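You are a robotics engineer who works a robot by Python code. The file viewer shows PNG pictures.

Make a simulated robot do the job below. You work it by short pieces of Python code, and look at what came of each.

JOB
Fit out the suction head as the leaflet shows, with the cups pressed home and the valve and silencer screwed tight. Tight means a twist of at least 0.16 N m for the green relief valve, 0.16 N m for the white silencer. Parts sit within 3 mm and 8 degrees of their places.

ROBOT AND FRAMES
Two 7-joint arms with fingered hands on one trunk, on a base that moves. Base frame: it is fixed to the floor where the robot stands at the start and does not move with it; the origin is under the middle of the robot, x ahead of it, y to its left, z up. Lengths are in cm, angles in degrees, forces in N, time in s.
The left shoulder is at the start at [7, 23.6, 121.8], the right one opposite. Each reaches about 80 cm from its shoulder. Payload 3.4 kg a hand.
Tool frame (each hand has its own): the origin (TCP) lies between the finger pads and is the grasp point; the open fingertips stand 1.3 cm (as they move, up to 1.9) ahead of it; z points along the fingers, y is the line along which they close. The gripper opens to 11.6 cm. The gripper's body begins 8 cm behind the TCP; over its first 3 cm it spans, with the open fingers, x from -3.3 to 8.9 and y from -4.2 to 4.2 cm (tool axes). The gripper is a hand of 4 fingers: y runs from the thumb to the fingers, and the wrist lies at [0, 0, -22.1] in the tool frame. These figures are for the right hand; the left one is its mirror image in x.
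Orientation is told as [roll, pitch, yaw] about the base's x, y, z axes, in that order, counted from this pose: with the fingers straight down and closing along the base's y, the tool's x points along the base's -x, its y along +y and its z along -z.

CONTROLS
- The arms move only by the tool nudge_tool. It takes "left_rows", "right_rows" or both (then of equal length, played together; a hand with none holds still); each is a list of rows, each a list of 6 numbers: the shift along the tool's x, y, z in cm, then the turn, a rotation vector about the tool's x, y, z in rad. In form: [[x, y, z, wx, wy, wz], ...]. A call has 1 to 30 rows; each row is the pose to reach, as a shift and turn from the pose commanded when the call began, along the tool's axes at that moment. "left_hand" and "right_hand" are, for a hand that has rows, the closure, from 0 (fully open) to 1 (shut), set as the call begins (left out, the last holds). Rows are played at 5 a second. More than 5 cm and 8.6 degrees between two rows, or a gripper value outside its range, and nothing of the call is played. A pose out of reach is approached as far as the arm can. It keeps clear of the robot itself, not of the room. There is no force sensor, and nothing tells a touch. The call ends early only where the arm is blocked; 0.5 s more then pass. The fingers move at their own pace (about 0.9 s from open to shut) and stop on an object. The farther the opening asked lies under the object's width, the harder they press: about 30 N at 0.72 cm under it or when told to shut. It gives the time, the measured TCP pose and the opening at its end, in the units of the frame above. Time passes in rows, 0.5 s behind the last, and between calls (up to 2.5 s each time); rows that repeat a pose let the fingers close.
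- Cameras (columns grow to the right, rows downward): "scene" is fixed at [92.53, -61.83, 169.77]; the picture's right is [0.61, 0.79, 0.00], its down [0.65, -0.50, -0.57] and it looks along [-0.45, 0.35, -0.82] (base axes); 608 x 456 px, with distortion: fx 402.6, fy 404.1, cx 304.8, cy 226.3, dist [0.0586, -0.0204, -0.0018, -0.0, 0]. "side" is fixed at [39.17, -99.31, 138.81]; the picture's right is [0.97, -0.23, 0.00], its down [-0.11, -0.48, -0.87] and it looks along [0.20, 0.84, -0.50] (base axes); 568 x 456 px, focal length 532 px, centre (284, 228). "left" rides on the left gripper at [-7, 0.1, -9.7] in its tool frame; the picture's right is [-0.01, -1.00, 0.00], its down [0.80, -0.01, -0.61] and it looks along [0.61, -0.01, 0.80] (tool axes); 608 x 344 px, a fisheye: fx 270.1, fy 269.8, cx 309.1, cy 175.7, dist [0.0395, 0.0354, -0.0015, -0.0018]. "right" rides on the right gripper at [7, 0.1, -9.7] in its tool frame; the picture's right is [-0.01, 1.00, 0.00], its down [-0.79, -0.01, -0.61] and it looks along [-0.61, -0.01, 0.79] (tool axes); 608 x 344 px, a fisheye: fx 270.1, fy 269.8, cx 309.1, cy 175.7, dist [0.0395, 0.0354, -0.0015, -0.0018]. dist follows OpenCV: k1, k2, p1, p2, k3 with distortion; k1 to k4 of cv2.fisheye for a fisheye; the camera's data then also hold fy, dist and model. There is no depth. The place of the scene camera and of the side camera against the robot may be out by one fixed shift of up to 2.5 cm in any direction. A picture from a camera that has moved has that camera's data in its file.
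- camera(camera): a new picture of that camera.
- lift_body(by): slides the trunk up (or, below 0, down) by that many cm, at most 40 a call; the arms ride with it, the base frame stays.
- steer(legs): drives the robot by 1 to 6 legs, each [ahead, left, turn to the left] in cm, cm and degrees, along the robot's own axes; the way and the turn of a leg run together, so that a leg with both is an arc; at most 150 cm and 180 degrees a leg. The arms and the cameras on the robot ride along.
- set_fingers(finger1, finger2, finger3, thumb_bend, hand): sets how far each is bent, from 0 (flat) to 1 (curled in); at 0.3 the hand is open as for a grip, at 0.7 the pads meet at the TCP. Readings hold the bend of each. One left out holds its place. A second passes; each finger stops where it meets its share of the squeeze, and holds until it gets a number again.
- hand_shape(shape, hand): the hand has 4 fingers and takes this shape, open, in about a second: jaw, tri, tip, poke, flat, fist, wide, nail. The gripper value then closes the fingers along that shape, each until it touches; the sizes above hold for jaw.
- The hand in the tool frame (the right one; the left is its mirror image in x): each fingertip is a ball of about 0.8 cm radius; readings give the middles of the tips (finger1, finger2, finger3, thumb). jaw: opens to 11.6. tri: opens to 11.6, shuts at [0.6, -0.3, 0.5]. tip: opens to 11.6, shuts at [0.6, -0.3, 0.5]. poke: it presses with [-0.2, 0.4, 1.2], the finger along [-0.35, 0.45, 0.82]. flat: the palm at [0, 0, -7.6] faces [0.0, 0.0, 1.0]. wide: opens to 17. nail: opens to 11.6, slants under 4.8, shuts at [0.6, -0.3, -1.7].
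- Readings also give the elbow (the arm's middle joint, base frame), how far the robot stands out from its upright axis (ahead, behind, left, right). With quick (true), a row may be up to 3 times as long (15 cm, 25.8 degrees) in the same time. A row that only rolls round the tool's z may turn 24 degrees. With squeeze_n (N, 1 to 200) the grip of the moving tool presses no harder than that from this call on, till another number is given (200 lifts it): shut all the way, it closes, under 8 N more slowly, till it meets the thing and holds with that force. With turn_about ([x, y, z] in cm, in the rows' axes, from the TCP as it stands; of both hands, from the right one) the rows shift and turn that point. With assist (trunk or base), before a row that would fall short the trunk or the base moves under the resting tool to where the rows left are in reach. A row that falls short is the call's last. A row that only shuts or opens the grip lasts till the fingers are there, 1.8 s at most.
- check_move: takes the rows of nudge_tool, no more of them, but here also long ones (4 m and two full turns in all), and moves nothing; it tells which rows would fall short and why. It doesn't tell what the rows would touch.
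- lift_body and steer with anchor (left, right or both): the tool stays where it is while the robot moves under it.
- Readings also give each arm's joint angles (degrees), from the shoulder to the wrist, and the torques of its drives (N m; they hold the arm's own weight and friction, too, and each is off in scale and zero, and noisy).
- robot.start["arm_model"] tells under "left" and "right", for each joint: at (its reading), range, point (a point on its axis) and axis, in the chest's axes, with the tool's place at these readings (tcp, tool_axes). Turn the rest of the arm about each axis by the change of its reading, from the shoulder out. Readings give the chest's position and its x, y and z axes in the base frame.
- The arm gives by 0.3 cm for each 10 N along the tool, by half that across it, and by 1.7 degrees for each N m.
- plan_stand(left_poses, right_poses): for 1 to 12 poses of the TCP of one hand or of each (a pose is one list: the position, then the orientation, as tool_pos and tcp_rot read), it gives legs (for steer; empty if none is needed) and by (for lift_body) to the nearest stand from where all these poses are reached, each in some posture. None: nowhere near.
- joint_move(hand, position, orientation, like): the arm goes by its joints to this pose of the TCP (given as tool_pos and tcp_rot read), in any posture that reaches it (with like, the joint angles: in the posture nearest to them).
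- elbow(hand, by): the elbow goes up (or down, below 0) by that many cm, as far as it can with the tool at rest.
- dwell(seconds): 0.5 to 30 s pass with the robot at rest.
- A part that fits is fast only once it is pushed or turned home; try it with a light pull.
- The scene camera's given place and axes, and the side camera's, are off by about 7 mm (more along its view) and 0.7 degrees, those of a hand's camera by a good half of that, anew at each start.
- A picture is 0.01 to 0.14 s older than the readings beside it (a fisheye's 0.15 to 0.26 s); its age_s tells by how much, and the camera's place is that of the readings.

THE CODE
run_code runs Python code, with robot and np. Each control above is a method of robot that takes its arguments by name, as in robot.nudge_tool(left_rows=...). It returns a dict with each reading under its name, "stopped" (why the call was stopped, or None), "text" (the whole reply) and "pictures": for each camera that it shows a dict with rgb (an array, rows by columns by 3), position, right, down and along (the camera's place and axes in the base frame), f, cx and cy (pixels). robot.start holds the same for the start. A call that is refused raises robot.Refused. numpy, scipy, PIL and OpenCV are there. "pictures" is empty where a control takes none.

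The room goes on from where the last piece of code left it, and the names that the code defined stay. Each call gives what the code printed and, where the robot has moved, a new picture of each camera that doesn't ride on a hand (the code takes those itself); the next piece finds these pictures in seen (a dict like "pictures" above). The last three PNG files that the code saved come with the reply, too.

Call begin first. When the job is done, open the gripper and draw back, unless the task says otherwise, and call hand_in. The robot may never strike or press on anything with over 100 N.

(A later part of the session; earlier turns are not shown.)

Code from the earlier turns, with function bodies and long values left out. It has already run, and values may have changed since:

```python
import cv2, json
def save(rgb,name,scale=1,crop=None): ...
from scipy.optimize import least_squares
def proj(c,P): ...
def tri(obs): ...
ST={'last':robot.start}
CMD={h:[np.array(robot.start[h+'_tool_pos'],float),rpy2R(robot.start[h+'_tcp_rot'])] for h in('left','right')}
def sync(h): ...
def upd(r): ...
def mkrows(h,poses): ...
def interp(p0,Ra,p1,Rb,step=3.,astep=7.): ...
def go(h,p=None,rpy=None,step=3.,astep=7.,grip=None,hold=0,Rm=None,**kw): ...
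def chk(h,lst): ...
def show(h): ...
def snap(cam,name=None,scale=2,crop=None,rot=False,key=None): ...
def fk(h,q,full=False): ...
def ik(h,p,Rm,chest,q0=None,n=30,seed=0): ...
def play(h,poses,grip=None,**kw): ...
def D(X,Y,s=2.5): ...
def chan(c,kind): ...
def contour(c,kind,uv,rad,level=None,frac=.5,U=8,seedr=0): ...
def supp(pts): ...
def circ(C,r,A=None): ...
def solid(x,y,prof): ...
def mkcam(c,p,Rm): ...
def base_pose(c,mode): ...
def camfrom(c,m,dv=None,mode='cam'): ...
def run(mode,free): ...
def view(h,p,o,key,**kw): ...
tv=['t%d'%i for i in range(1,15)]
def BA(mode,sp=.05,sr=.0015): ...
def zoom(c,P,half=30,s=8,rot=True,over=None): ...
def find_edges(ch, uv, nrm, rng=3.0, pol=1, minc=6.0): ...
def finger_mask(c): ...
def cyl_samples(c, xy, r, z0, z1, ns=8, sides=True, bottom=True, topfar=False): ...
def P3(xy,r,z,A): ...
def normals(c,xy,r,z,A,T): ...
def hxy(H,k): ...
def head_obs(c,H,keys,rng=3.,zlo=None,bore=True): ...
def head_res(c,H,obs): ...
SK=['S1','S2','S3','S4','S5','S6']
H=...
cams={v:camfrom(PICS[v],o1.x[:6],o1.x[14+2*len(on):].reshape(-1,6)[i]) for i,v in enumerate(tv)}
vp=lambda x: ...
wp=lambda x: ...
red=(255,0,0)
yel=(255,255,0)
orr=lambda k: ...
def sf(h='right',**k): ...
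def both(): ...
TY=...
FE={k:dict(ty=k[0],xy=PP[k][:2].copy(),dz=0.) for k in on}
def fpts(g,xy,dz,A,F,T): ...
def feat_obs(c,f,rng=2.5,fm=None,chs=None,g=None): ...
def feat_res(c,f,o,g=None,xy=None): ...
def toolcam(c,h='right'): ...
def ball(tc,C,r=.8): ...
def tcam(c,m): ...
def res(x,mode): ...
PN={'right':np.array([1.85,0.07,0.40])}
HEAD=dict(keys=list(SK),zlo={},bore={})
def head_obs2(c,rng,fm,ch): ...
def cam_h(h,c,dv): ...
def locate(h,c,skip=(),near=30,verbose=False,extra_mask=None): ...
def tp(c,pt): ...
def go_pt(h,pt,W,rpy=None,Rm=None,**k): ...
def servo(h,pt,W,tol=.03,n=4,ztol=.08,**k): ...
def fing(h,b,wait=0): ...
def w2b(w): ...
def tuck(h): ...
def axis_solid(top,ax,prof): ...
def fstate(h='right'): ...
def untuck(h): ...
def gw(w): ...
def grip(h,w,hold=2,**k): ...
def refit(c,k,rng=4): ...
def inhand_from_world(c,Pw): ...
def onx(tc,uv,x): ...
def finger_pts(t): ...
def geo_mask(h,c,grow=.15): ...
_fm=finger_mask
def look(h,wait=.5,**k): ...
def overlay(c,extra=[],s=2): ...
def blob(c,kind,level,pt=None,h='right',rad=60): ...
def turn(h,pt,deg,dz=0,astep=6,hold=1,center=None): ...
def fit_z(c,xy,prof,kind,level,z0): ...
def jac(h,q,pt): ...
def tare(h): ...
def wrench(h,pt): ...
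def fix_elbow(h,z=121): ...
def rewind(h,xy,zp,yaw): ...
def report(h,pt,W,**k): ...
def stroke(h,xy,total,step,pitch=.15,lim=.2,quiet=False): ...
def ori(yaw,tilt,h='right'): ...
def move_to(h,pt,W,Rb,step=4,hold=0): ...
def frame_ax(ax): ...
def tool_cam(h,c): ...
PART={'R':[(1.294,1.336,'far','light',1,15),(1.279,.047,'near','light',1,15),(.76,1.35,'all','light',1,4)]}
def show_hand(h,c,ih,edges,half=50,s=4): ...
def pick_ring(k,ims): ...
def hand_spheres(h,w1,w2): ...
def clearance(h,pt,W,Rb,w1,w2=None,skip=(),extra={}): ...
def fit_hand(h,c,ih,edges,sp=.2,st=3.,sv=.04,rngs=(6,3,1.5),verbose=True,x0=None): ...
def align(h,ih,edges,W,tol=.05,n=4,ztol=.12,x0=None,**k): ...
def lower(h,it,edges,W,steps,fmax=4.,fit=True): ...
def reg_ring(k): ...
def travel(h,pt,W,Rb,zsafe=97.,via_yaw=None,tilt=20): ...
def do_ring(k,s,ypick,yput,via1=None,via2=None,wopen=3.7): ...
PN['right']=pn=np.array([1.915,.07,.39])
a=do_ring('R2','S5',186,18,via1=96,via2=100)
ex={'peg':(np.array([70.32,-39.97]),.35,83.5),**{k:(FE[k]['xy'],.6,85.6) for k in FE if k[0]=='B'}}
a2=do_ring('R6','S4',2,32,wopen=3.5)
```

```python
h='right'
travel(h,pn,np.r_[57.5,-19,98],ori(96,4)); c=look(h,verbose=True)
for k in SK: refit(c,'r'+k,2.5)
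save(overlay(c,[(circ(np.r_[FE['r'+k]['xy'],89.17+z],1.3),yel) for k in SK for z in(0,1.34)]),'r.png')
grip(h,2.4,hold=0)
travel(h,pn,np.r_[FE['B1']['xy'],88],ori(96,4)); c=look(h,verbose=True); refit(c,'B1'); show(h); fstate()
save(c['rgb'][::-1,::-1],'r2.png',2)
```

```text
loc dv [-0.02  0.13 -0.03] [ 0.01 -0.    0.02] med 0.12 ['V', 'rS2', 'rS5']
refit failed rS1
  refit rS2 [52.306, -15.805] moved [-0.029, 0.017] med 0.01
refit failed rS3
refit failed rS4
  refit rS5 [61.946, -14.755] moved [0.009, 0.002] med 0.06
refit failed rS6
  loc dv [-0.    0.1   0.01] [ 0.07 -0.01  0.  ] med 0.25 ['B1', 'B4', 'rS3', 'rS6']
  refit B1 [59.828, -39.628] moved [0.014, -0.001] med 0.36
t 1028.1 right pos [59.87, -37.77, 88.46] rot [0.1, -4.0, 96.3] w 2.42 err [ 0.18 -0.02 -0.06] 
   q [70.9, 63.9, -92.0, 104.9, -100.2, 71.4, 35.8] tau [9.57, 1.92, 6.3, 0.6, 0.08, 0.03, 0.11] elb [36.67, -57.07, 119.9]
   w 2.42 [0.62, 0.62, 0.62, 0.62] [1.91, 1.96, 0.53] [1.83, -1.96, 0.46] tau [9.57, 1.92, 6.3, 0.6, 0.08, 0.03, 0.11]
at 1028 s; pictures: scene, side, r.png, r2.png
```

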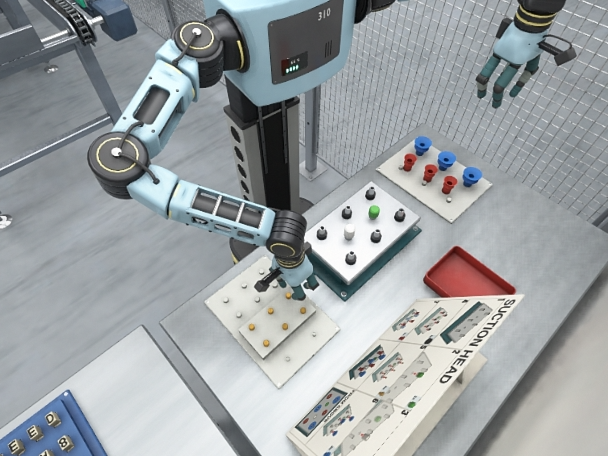

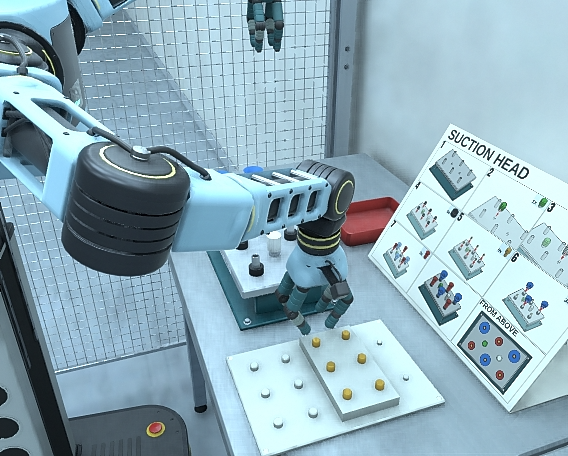

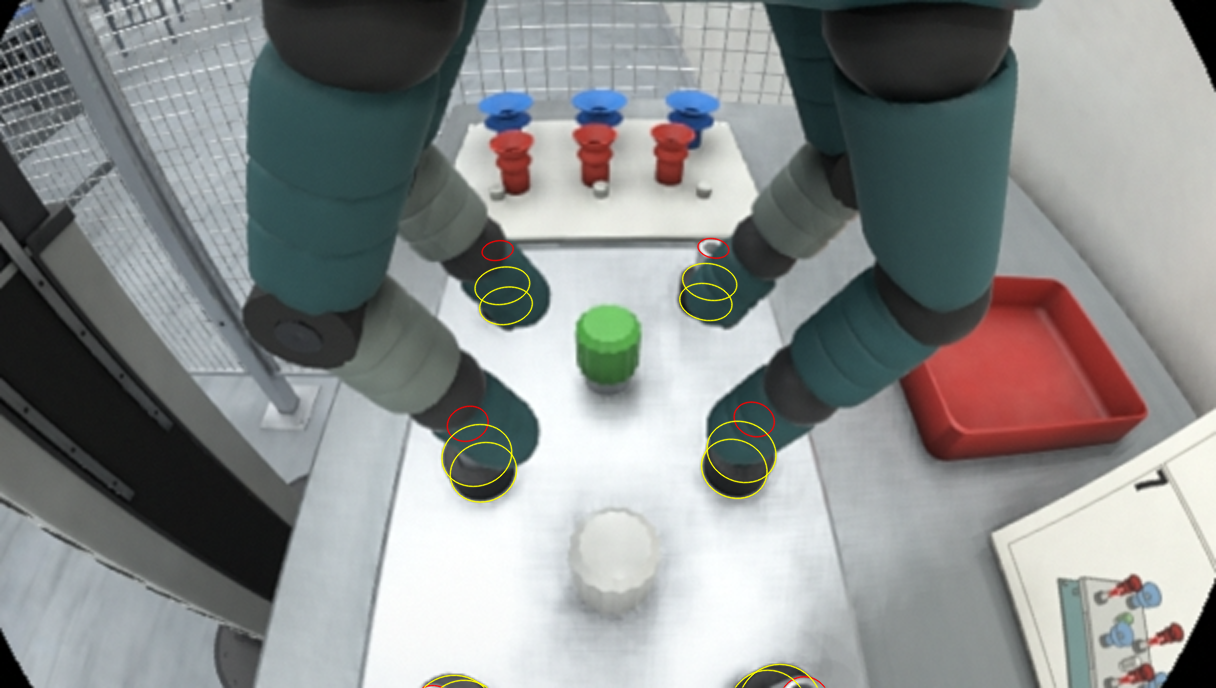

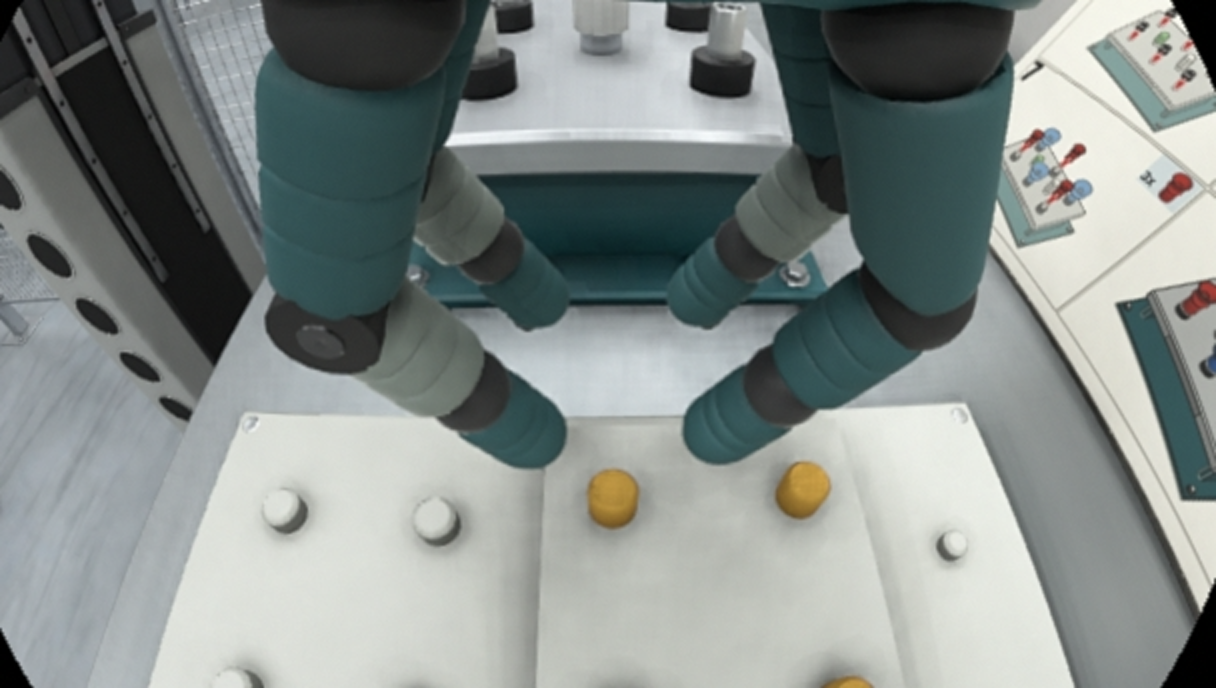

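```python
grip(h,1.95,hold=1)
W=np.r_[FE['B1']['xy'],86.0]; go(h,CMD[h][0]+W-tp(c,pn),step=.7,hold=1); c=servo(h,pn,W,tol=.05,n=2); tare(h); fstate()
Cb=c
for i in range(7):
    go(h,CMD[h][0]-[0,0,.1],hold=1); c=report(h,pn,W); print('     ',ST['last']['right_fingertips'][0],ST['last']['right_fingertips'][3],ST['last']['right_joint torques'])
    if wrench(h,pn)[0][2]<-3.5: break
xy=FE['B1']['xy']; ovb=[(circ(np.r_[xy,z],r),red) for r,z in((.582,85.552),(.585,84.688))]
save(np.hstack([zoom(Cb,np.r_[xy,85.2],40,7,over=ovb),zoom(c,np.r_[xy,85.2],40,7)]),'d.png')
```

```text
servo err [0.001, 0.161, -0.102] med 0.29 4
  servo err [-0.009, -0.061, 0.104] med 0.39 4
  servo err [-0.013, -0.053, -0.019] med 0.22 3
   w 1.94 [0.63, 0.63, 0.63, 0.63] [1.94, 1.81, 0.44] [1.76, -1.79, 0.51] tau [9.46, 1.46, 6.18, 0.53, 0.09, 0.01, 0.1]
  cmdz 85.89 z 85.92 dxy [-0.04, -0.02] F [-0.0, -0.1, 0.0] Mz 0.010 w 1.94
      [1.94, 1.81, 0.44] [1.76, -1.79, 0.51] [9.45, 1.81, 6.16, 0.53, 0.09, 0.02, 0.11]
  cmdz 85.79 z 85.87 dxy [-0.03, -0.01] F [0.0, -0.0, 0.4] Mz 0.001 w 1.94
      [1.94, 1.81, 0.44] [1.76, -1.79, 0.51] [9.62, 1.82, 6.26, 0.54, 0.08, 0.01, 0.1]
  cmdz 85.69 z 85.72 dxy [-0.04, 0.01] F [0.0, -0.0, 0.1] Mz 0.001 w 1.94
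      [1.94, 1.81, 0.44] [1.76, -1.79, 0.51] [9.52, 1.84, 6.17, 0.55, 0.08, 0.01, 0.1]
  cmdz 85.59 z 85.64 dxy [-0.02, 0.04] F [-0.0, -0.0, 0.3] Mz 0.010 w 1.94
      [1.94, 1.81, 0.44] [1.76, -1.79, 0.51] [9.61, 1.75, 6.2, 0.55, 0.09, 0.02, 0.11]
  cmdz 85.49 z 85.58 dxy [-0.03, -0.01] F [-0.1, -0.1, 0.2] Mz 0.009 w 1.94
      [1.94, 1.81, 0.44] [1.76, -1.79, 0.51] [9.52, 1.73, 6.14, 0.6, 0.08, 0.04, 0.11]
  cmdz 85.39 z 85.45 dxy [-0.03, 0.01] F [0.1, 0.1, -0.3] Mz 0.002 w 1.94
      [1.94, 1.81, 0.44] [1.76, -1.79, 0.51] [9.44, 1.43, 6.07, 0.59, 0.1, -0.03, 0.1]
  cmdz 85.29 z 85.42 dxy [-0.06, 0.01] F [-0.4, -0.5, -1.4] Mz 0.011 w 1.96
      [1.94, 1.81, 0.44] [1.76, -1.79, 0.51] [8.81, 2.06, 5.51, 0.34, 0.09, 0.15, 0.12]
at 1040 s; pictures: scene, side, d.png
```

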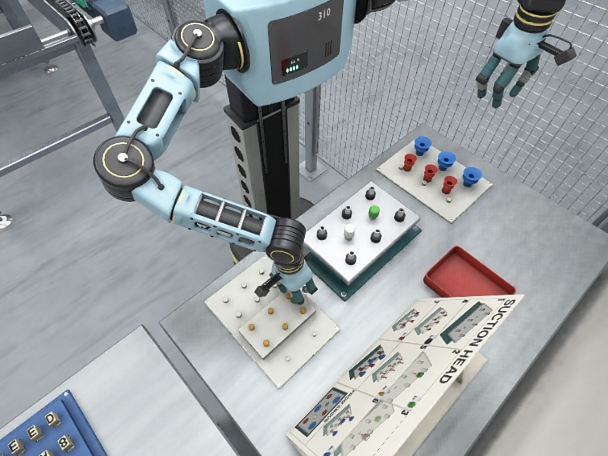

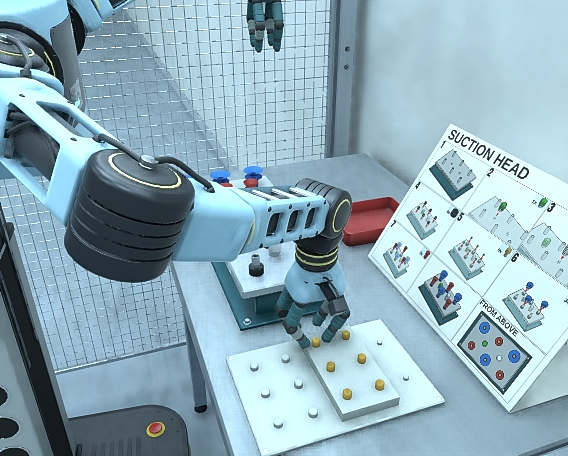

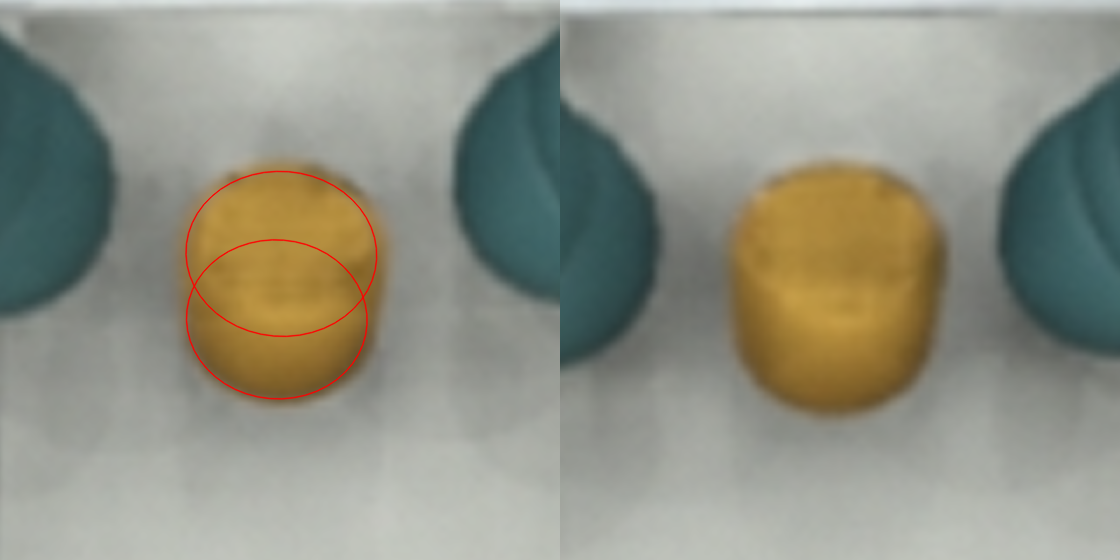

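```python
_chan=chan
def chan(c,kind):
    if kind=='bch': return c['rgb'][...,2].astype(np.float32)
    return _chan(c,kind)
def locate(h,c,skip=(),near=30,verbose=False,extra_mask=None):
    fm=_fm(c)
    if extra_mask is not None: fm=fm|extra_mask
    chs={k:chan(c,k) for k in('yellow','green','light','red','blue','bch')}; dv=np.zeros(6)
    for rng in(4,2.5,1.5):
        cc=cam_h(h,c,dv)
        fo=[(k,f,feat_obs(cc,f,rng,fm,chs)) for k,f in FE.items() if k not in skip and np.linalg.norm(f['xy']-cc['position'][:2])<near]; fo=[x for x in fo if x[2] is not None]
        ho=[o for o in head_obs2(cc,rng,fm,chs['light']) if np.linalg.norm(hxy(H,o[0])-cc['position'][:2])<near and o[0] not in skip]
        def res(x):
            k=cam_h(h,c,x); return np.concatenate([feat_res(k,f,o)/.3 for _,f,o in fo]+[head_res(k,H,ho)/.3,2*x/np.array([.07]*3+[.0015]*3)])
        o=least_squares(res,dv,loss='cauchy' if rng<3 else 'soft_l1',x_scale=[.1]*3+[.002]*3); dv=o.x
    cc=cam_h(h,c,dv); cc['dv']=dv; cc['used']=[k for k,_,_ in fo]+[o_[0] for o_ in ho]; cc['med']=np.median(np.abs(o.fun[:-6]))*.3 if len(o.fun)>6 else 9
    if verbose: print('  loc dv',dv[:3],np.degrees(dv[3:]),'med %.2f'%cc['med'],cc['used'])
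    return cc
TY['B'].update(ch='bch',pol=1,mc=15)
ks=[k for k in FE if FE[k]['ty']=='B']
for it_ in range(2):
    ob_={k:[(v,feat_obs(cams[v],FE[k],2,_fm(cams[v]))) for v in tv] for k in ks}
    def res(x): return np.concatenate([feat_res(cams[v],FE[k],o,x[:5],x[5+2*j:7+2*j])/.3 for j,k in enumerate(ks) for v,o in ob_[k] if o is not None])
    o=least_squares(res,np.r_[TY['B']['g'],np.ravel([FE[k]['xy'] for k in ks])],loss='soft_l1'); TY['B']['g']=o.x[:5]
    for j,k in enumerate(ks): FE[k]['xy']=o.x[5+2*j:7+2*j]
print(o.x.round(3).tolist(),np.median(np.abs(o.fun))*.3)
c=look(h,verbose=True); xy=FE['B1']['xy']; print(tp(c,pn),xy)
g=TY['B']['g']; ovb=[(circ(np.r_[xy,z],r),red) for r,z in((g[1],g[2]),(g[3],g[4]))]
save(zoom(c,np.r_[xy,85.2],40,7,over=ovb),'d.png')
```

```text
[0.633, 0.64, 85.508, 0.626, 84.654, 59.815, -39.624, 60.417, -45.081, 61.022, -50.535, 64.775, -39.075, 65.376, -44.532, 65.973, -49.984] 0.11794935880888223
  loc dv [-0.09  0.    0.06] [ 0. -0. -0.] med 0.14 ['B1', 'B4', 'B5']
[ 59.77 -39.62  85.45] [ 59.81 -39.62]
at 1041 s; pictures: scene, side, d.png
```

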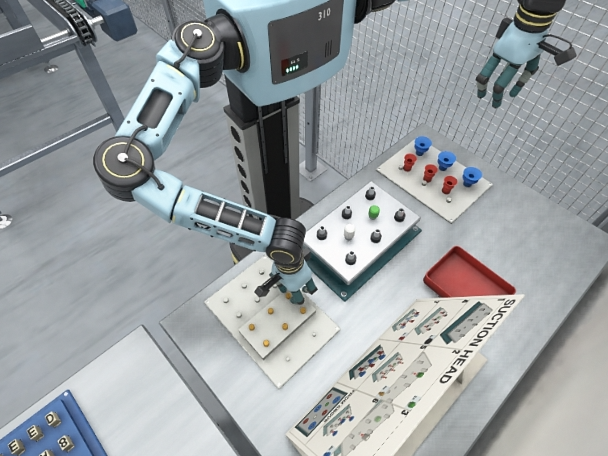

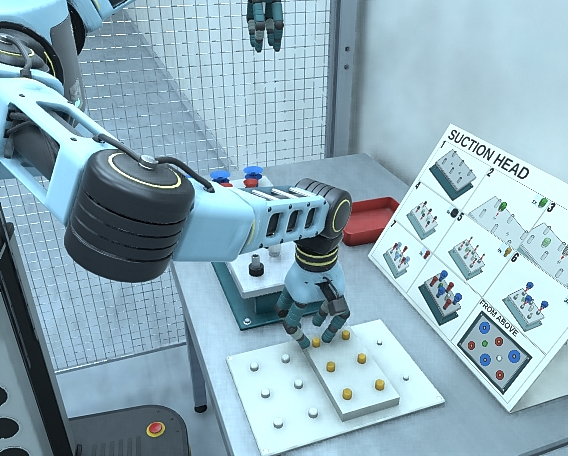

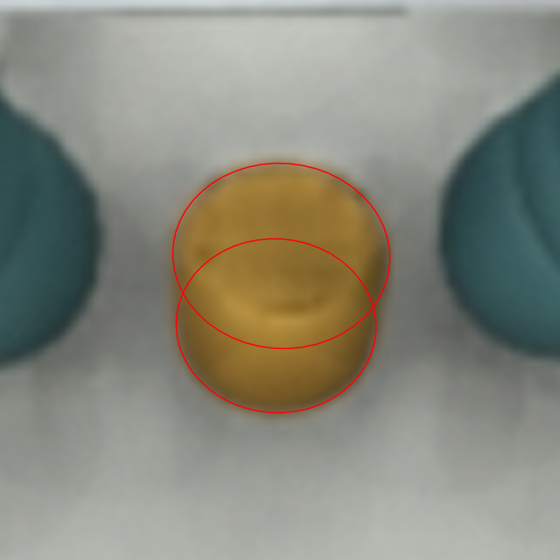

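```python
PART['B']=[(.64,.858,'far','bch',1,15),(.626,0.004,'near','bch',1,15)]
go(h,CMD[h][0]+[.03,0,-.12],hold=1); c=report(h,pn,W)
f=FE.pop('B1'); ih=inhand_from_world(c,np.r_[f['xy'],84.65]); i0=fit_hand(h,c,ih,PART['B']); ims=[show_hand(h,c,ih,PART['B'],35,5)]
grip(h,0.9,hold=4); fstate(); c=report(h,pn,W); i1=fit_hand(h,c,ih,PART['B']); ims.append(show_hand(h,c,ih,PART['B'],35,5))
go(h,CMD[h][0]+[0,0,.9],step=.3,hold=1); fstate(); c=report(h,pn,W); i2=fit_hand(h,c,ih,PART['B']); ims.append(show_hand(h,c,ih,PART['B'],35,5))
sd2=robot.camera(camera='side')['pictures']['side']
ims.append(zoom(sd2,tp(c,pn)+[0,0,-1],25,7,rot=False))
save(np.hstack(ims),'d.png')
```

```text
cmdz 85.17 z 85.41 dxy [0.01, -0.02] F [-0.2, 0.8, -3.9] Mz 0.016 w 1.94
  inhand (fwd,y,up) [-0.01, 0.01, 0.02] tilt [-0.1, 1.5] med 0.11 [15, 15]
   w 1.35 [0.65, 0.72, 0.72, 0.66] [1.89, 1.57, 0.5] [1.88, -1.12, 0.2] tau [10.11, 0.98, 6.71, 0.02, -0.31, -0.66, 0.13]
  cmdz 85.17 z 85.32 dxy [-0.14, 0.02] F [3.6, 0.6, -2.3] Mz 0.100 w 1.35
  inhand (fwd,y,up) [-0.07, -0.0, 0.13] tilt [-3.5, 2.3] med 0.23 [8, 14]
   w 0.86 [0.71, 0.7, 0.7, 0.67] [1.84, 0.8, 0.35] [1.84, -1.07, 0.24] tau [9.54, 1.2, 6.37, 0.27, 0.16, 0.06, 0.07]
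  cmdz 86.07 z 86.14 dxy [0.05, -0.02] F [0.0, -0.0, 0.1] Mz 0.001 w 0.83
  inhand (fwd,y,up) [-0.39, 0.04, -0.01] tilt [0.0, -0.7] med 0.15 [0, 15]
at 1046 s; pictures: scene, side, d.png
```

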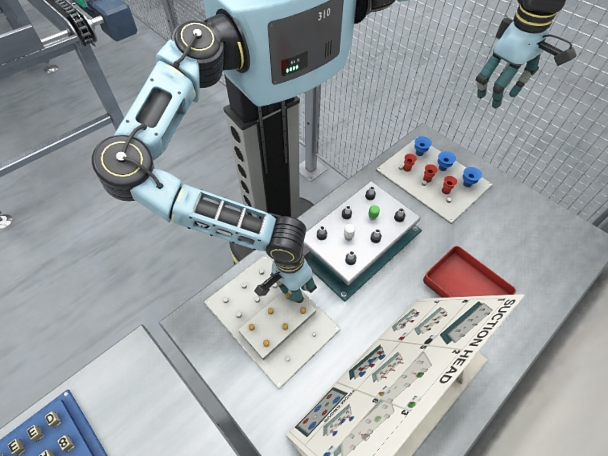

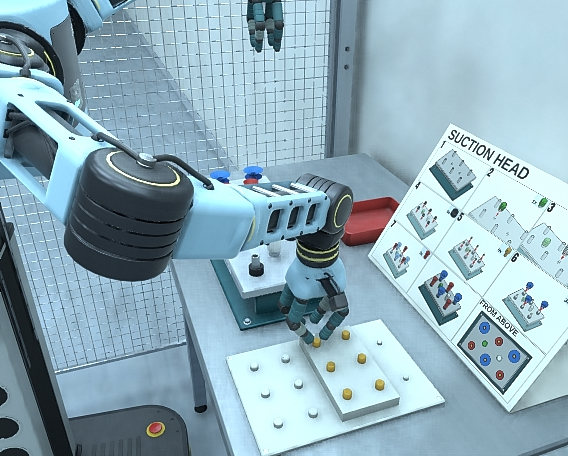

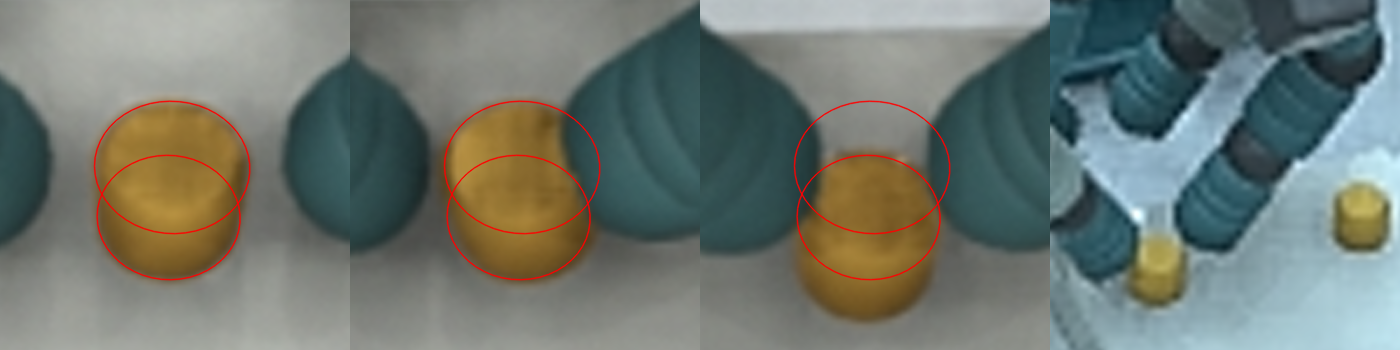

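```python
grip(h,1.85,hold=2); FE['B1']=f
go(h,CMD[h][0]+[0,0,3],step=1.5)
move_to(h,pn,np.r_[f['xy'],88],ori(186,4),hold=1); c=look(h,verbose=True); refit(c,'B1')
def pick_brass(k,ims,wg=.85,press=.12):
    W=np.r_[FE[k]['xy'],85.85]; go(h,CMD[h][0]+W-tp(ST['cam'],pn),step=.7,hold=1); c=servo(h,pn,W,tol=.05,n=4); tare(h)
    go(h,CMD[h][0]+[0,0,85.45-press-tp(c,pn)[2]],step=.2,hold=1); c=report(h,pn,W)
    for i in range(3):
        e=W[:2]-tp(c,pn)[:2]; dz=-.07 if tp(c,pn)[2]>85.44 and wrench(h,pn)[0][2]>-2.5 else 0
        if np.linalg.norm(e)<.06 and dz==0: break
        go(h,CMD[h][0]+np.r_[e if np.linalg.norm(e)>=.06 else [0,0],dz],hold=1); c=report(h,pn,W)
    f=FE.pop(k); ST['f']=f; ih=inhand_from_world(c,np.r_[f['xy'],84.65]); ims.append(show_hand(h,c,ih,PART['B'],35,5))
    grip(h,wg,hold=4); fstate(); c=report(h,pn,W); ih=inhand_from_world(c,np.r_[f['xy'],84.65]); i1=fit_hand(h,c,ih,PART['B']); ims.append(show_hand(h,c,ih,PART['B'],35,5))
    go(h,CMD[h][0]+[0,0,.9],step=.3,hold=1); fstate(); c=report(h,pn,W); i2=fit_hand(h,c,ih,PART['B']); ims.append(show_hand(h,c,ih,PART['B'],35,5))
    return ih,i2,c
ims=[]; ih,i2,c=pick_brass('B1',ims)
sd2=robot.camera(camera='side')['pictures']['side']
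ims.append(zoom(sd2,tp(c,pn)+[0,0,-1],25,7,rot=False))
save(np.hstack(ims),'d.png')
```

```text
loc dv [ 0.02  0.04 -0.02] [-0.22  0.18 -0.09] med 0.18 ['B2', 'B3', 'B5', 'B6', 'rS3', 'B1', 'S3']
  refit B1 [59.882, -39.654] moved [0.067, -0.03] med 0.10
  servo err [-0.006, -0.056, 0.0] med 0.14 7
  servo err [0.055, 0.01, -0.001] med 0.13 7
  servo err [-0.057, 0.055, -0.039] med 0.13 7
  servo err [0.014, 0.0, 0.076] med 0.13 7
  cmdz 85.32 z 85.42 dxy [-0.01, 0.0] F [-0.6, -0.2, -2.5] Mz -0.002 w 1.87
   w 1.16 [0.72, 0.72, 0.72, 0.67] [1.87, 0.47, 0.06] [1.84, -0.68, 0.16] tau [6.12, 1.3, 3.46, -0.22, 0.05, -0.17, 0.09]
  cmdz 85.32 z 85.75 dxy [-0.01, 0.05] F [1.0, 0.5, -9.8] Mz -0.001 w 1.17
  inhand (fwd,y,up) [0.01, -0.1, -0.0] tilt [-0.3, -0.4] med 0.04 [0, 15]
   w 0.8 [0.68, 0.68, 0.68, 0.67] [1.92, 1.1, 0.38] [1.87, -1.2, 0.53] tau [9.42, 1.26, 6.07, 0.5, 0.08, 0.08, 0.11]
  cmdz 86.22 z 86.25 dxy [-0.07, -0.02] F [-0.1, -0.1, -0.2] Mz -0.002 w 0.83
  inhand (fwd,y,up) [-0.49, -0.18, -0.01] tilt [1.8, -13.2] med 0.10 [8, 13]
at 1062 s; pictures: scene, side, d.png
```

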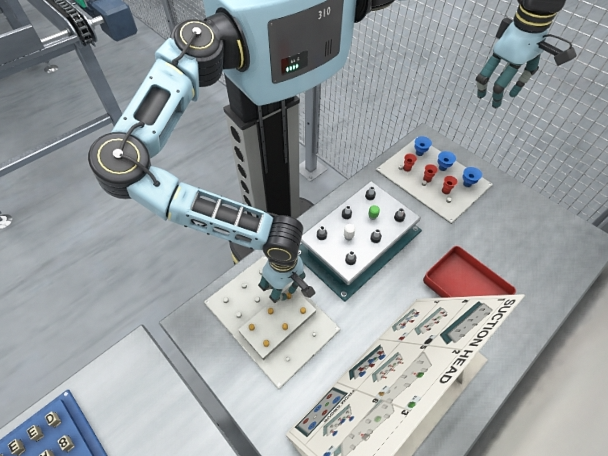

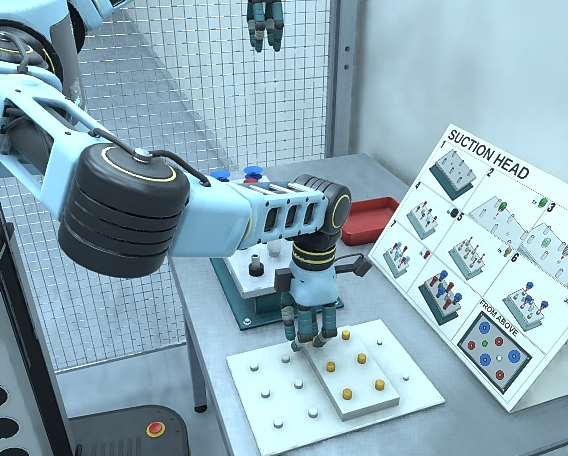

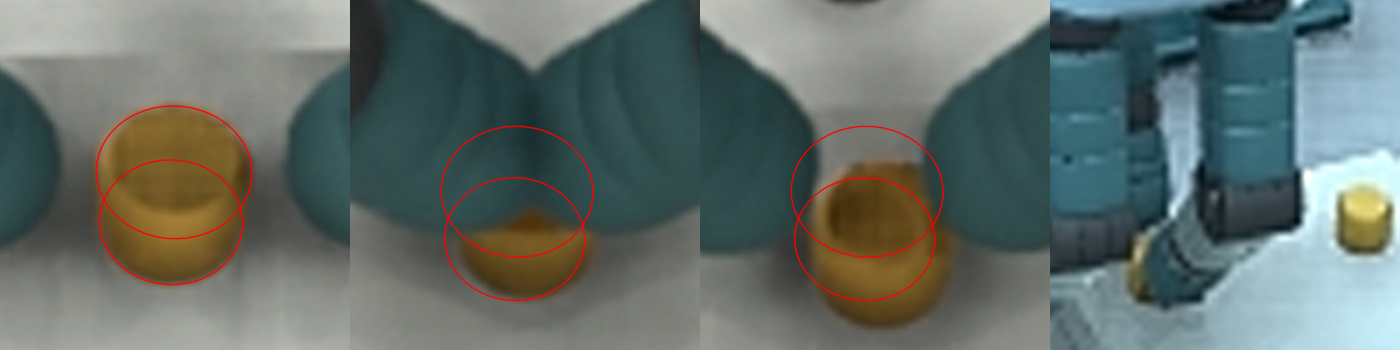

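```python
grip(h,2.2,hold=1); FE['B1']=ST['f']
go(h,CMD[h][0]+[0,0,2.5],step=1.5)
upd(robot.hand_shape(shape='nail',hand=h)); grip(h,2.0,hold=4); fstate(); print(ST['last']['right_fingertips'])
c=look(h,verbose=True); refit(c,'B1')
tc=tool_cam(h,c); t=np.array(c['tips'])
sd2=robot.camera(camera='side')['pictures']['side']
save(zoom(tc,[0,0,-1.7],170,4,over=[(ball(tc,x+[-.05,.07,-.1]),red) for x in t])[250:1000],'d.png')
save(zoom(sd2,tp(c,pn)+[0,0,2],50,8,rot=False),'s.png')
```

```text
w 1.99 [0.68, 0.69, 0.68, 0.48] [1.9, 1.84, -1.79] [1.85, -1.87, -1.69] tau [9.3, 1.4, 6.23, 0.41, 0.1, 0.06, 0.11]
[[1.9, 1.84, -1.79], [-1.95, 1.78, -1.78], [-1.89, -1.77, -1.84], [1.85, -1.87, -1.69]]
  loc dv [0.01 0.   0.01] [ 0.12  0.43 -0.27] med 0.26 ['B2', 'B3', 'B5', 'B6', 'rS2', 'B1', 'S3']
  refit B1 [59.864, -39.638] moved [-0.018, 0.016] med 0.12
at 1068 s; pictures: scene, side, d.png, s.png
```

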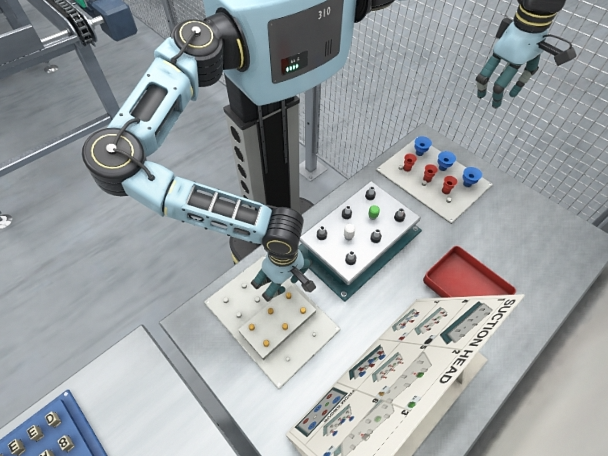

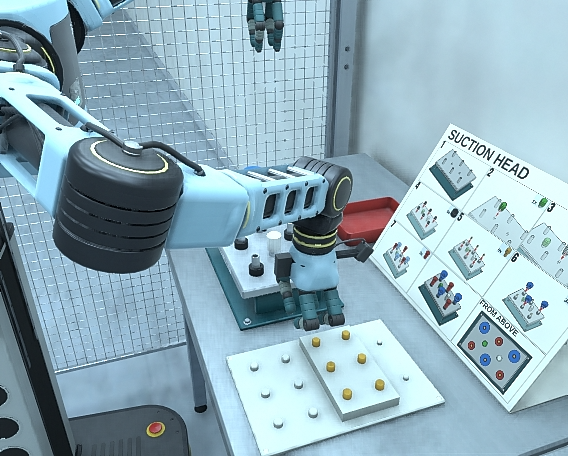

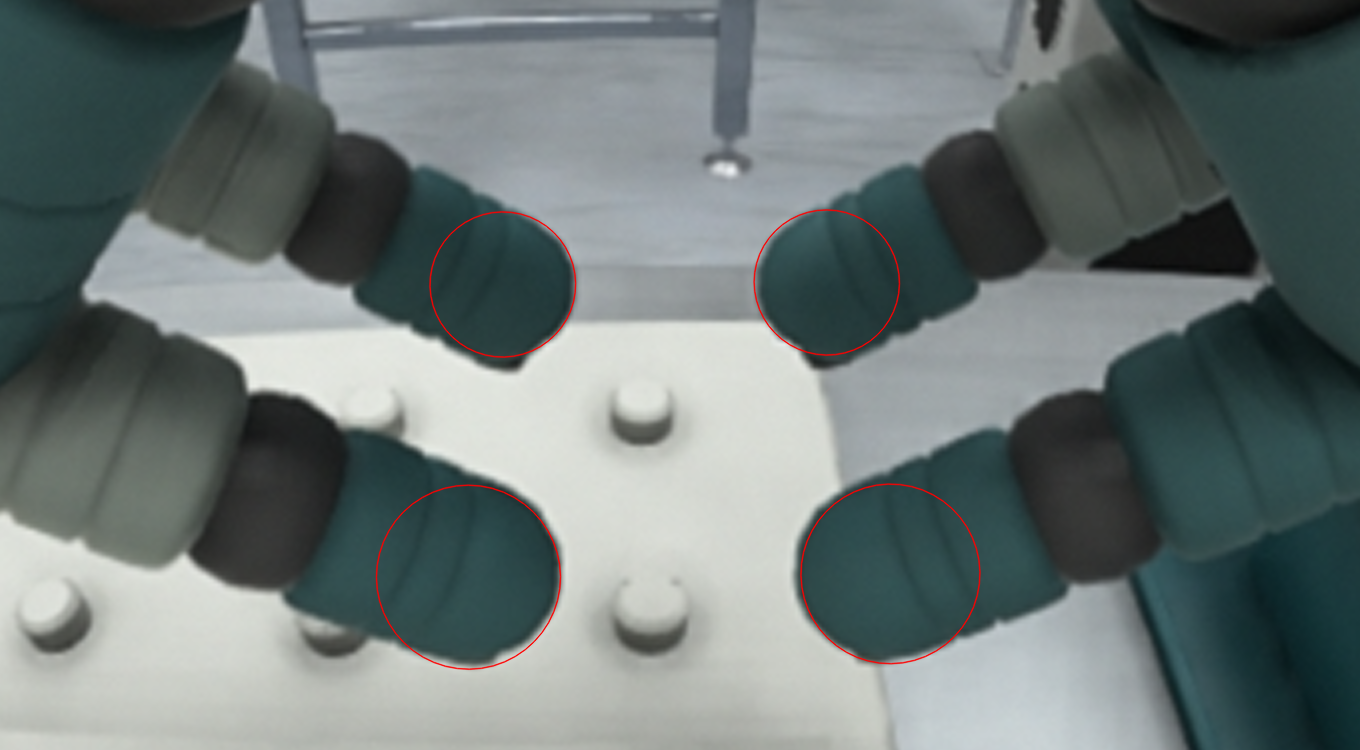

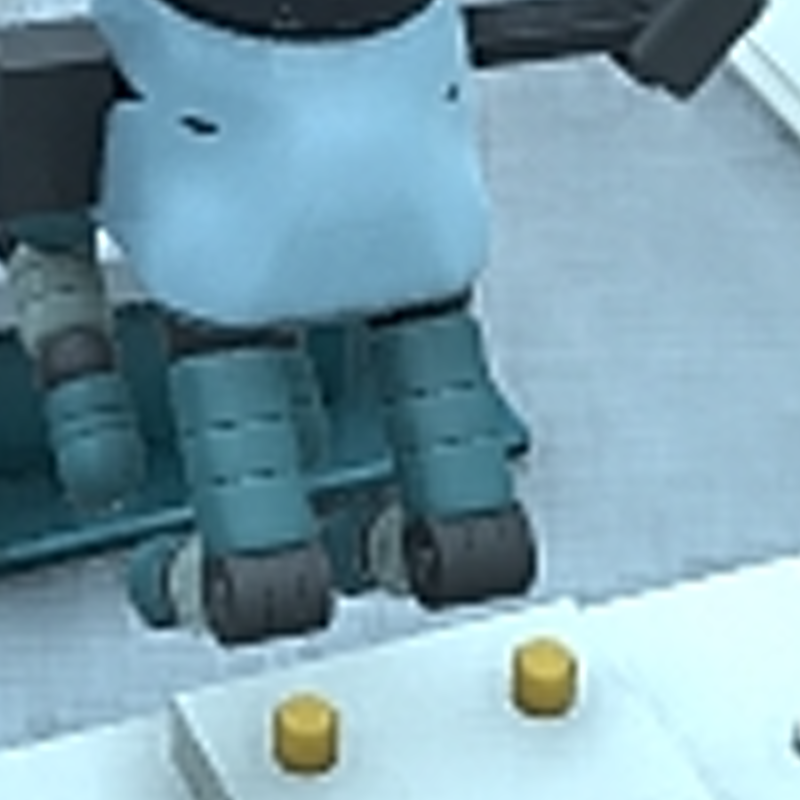

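```python
PNJ=np.array([1.915,.07,.39]); PNN=np.array([1.89,.07,-1.85])
PN['right']=pn=PNN
def geo_mask(h,c,grow=.15):
    tc=tool_cam(h,c); out=np.zeros((344,608),np.uint8)
    for t,s in zip(np.array(c['tips']),(1,1,-1,-1)):
        B=np.array([2.7,-8.1]); T=np.array([t[1]*s,t[2]]); L1,L2=4.9,4.75; d=T-B; n=np.linalg.norm(d); a=(L1**2-L2**2+n*n)/(2*n); hh=np.sqrt(max(L1**2-a*a,0))
        K=B+d*a/n+hh*np.array([d[1],-d[0]])/n
        for p,q,ra,rb in((T,K,.8,1.15),(K,B,1.25,1.3)):
            for f in np.linspace(0,1,9):
                P=p+(q-p)*f; C=[np.sign(t[0])*1.87,P[0]*s+.07,P[1]-.1]
                cv2.fillConvexPoly(out,np.int32(np.clip(proj(tc,ball(tc,C,ra+(rb-ra)*f+grow)),-2000,2000)),1)
    return out
k='B1'; W=np.r_[FE[k]['xy'],86.0]; go(h,CMD[h][0]+W-tp(c,pn)+[0,0,.8],step=1,hold=1); c=look(h); go(h,CMD[h][0]+W-tp(c,pn),step=.5,hold=1); c=servo(h,pn,W,tol=.05,n=3); tare(h)
for i in range(7):
    e=W[:2]-tp(c,pn)[:2]
    go(h,CMD[h][0]+np.r_[e*.6,-.2 if i==0 else -.1],hold=1); c=report(h,pn,W)
    if wrench(h,pn)[0][2]<-1.5: break
f=FE.pop(k); ST['f']=f; ih=inhand_from_world(c,np.r_[f['xy'],84.65]); ims=[show_hand(h,c,ih,PART['B'],35,5)]
go(h,grip=1.,hold=6,squeeze_n=5); fstate(); c=report(h,pn,W); ih=inhand_from_world(c,np.r_[f['xy'],84.65]); ims.append(show_hand(h,c,ih,PART['B'],35,5))
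go(h,CMD[h][0]+[0,0,.9],step=.45,hold=1); fstate(); c=report(h,pn,W); i2=fit_hand(h,c,ih,PART['B']); ims.append(show_hand(h,c,ih,PART['B'],35,5))
save(np.hstack(ims),'d.png',1.3)
```

```text
servo err [0.061, -0.041, -0.067] med 0.12 6
  servo err [0.021, 0.08, 0.002] med 0.16 6
  servo err [-0.061, -0.034, -0.034] med 0.19 6
  servo err [-0.018, 0.003, 0.024] med 0.10 6
  cmdz 85.76 z 85.78 dxy [0.0, -0.01] F [0.2, -0.0, -0.3] Mz -0.011 w 1.99
  cmdz 85.66 z 85.67 dxy [-0.0, -0.01] F [0.2, -0.0, -0.3] Mz -0.011 w 1.99
  cmdz 85.56 z 85.56 dxy [-0.01, -0.01] F [0.2, 0.0, -0.2] Mz -0.010 w 1.99
  cmdz 85.46 z 85.48 dxy [-0.04, -0.0] F [0.0, -0.3, -1.0] Mz -0.015 w 1.99
  cmdz 85.36 z 85.46 dxy [0.03, -0.02] F [1.0, -0.1, -1.7] Mz 0.006 w 2.00
   w 0.53 [0.72, 0.77, 0.76, 0.48] [1.92, 1.27, -1.81] [1.92, -1.08, -1.82] tau [9.45, 1.83, 5.81, 0.39, 0.01, 0.09, 0.11]
  cmdz 85.36 z 85.39 dxy [0.02, 0.0] F [0.4, -0.4, -0.6] Mz 0.001 w 0.53
   w 0.53 [0.72, 0.77, 0.76, 0.48] [1.92, 1.27, -1.81] [1.92, -1.08, -1.82] tau [9.96, 2.07, 6.19, 0.68, 0.13, 0.14, 0.12]
  cmdz 86.26 z 86.26 dxy [-0.01, 0.0] F [0.1, 0.1, -0.0] Mz -0.028 w 0.53
  inhand (fwd,y,up) [0.06, 0.1, 0.0] tilt [0.2, -0.5] med 0.13 [10, 0]
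at 1084 s; pictures: scene, side, d.png
```

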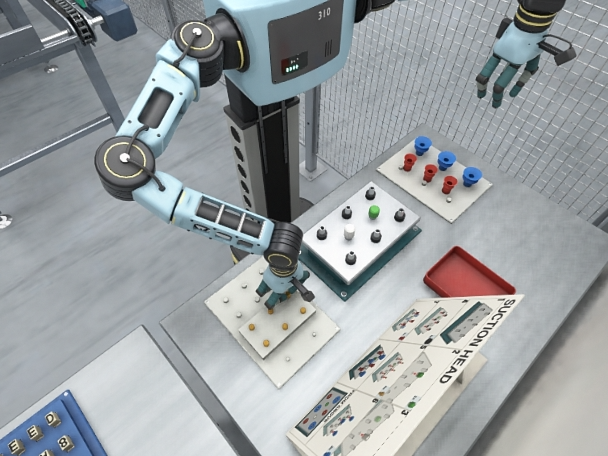

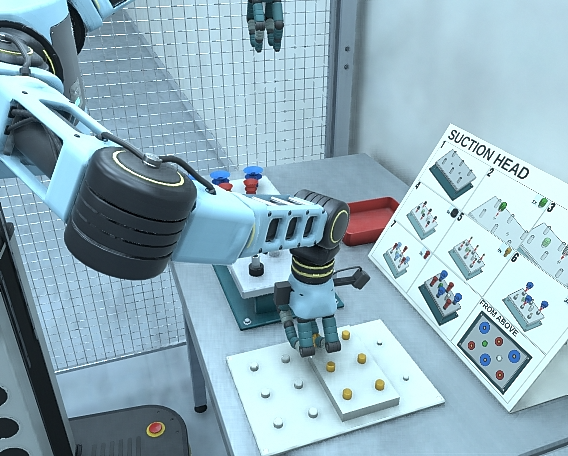

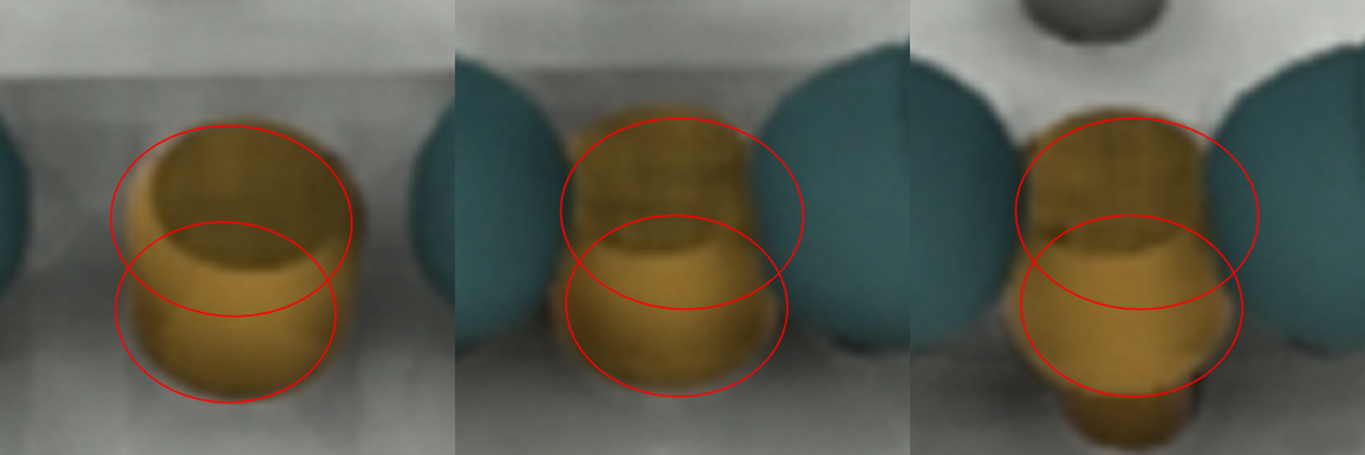

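```python
go(h,CMD[h][0]+[0,0,1.6],step=.8,hold=0); go(h,CMD[h][0]+[0,0,3],step=1.5,hold=1); fstate(); c=look(h)
E=[(.64,.858,'far','bch',1,15),(.626,0.004,'near','bch',1,15),(.37,-1.,'near','bch',1,15),(.37,-1.4,'near','bch',1,15)]
sd2=robot.camera(camera='side')['pictures']['side']
save(np.hstack([zoom(tool_cam(h,c),pn+[0,0,.8],45,7),show_hand(h,c,ih,E,45,7),zoom(sd2,tp(c,pn)+[0,0,-1],21,15,rot=False)]),'d.png')
print(ih)
```

```text
w 0.53 [0.72, 0.77, 0.76, 0.48] [1.92, 1.27, -1.81] [1.92, -1.08, -1.82] tau [9.69, 0.81, 6.39, 0.1, 0.16, 0.14, 0.07]
{'b': array([ 1.92,  0.07, -1.11]), 'ax': array([-0.07,  0.  , -1.  ])}
at 1086 s; pictures: scene, side, d.png
```

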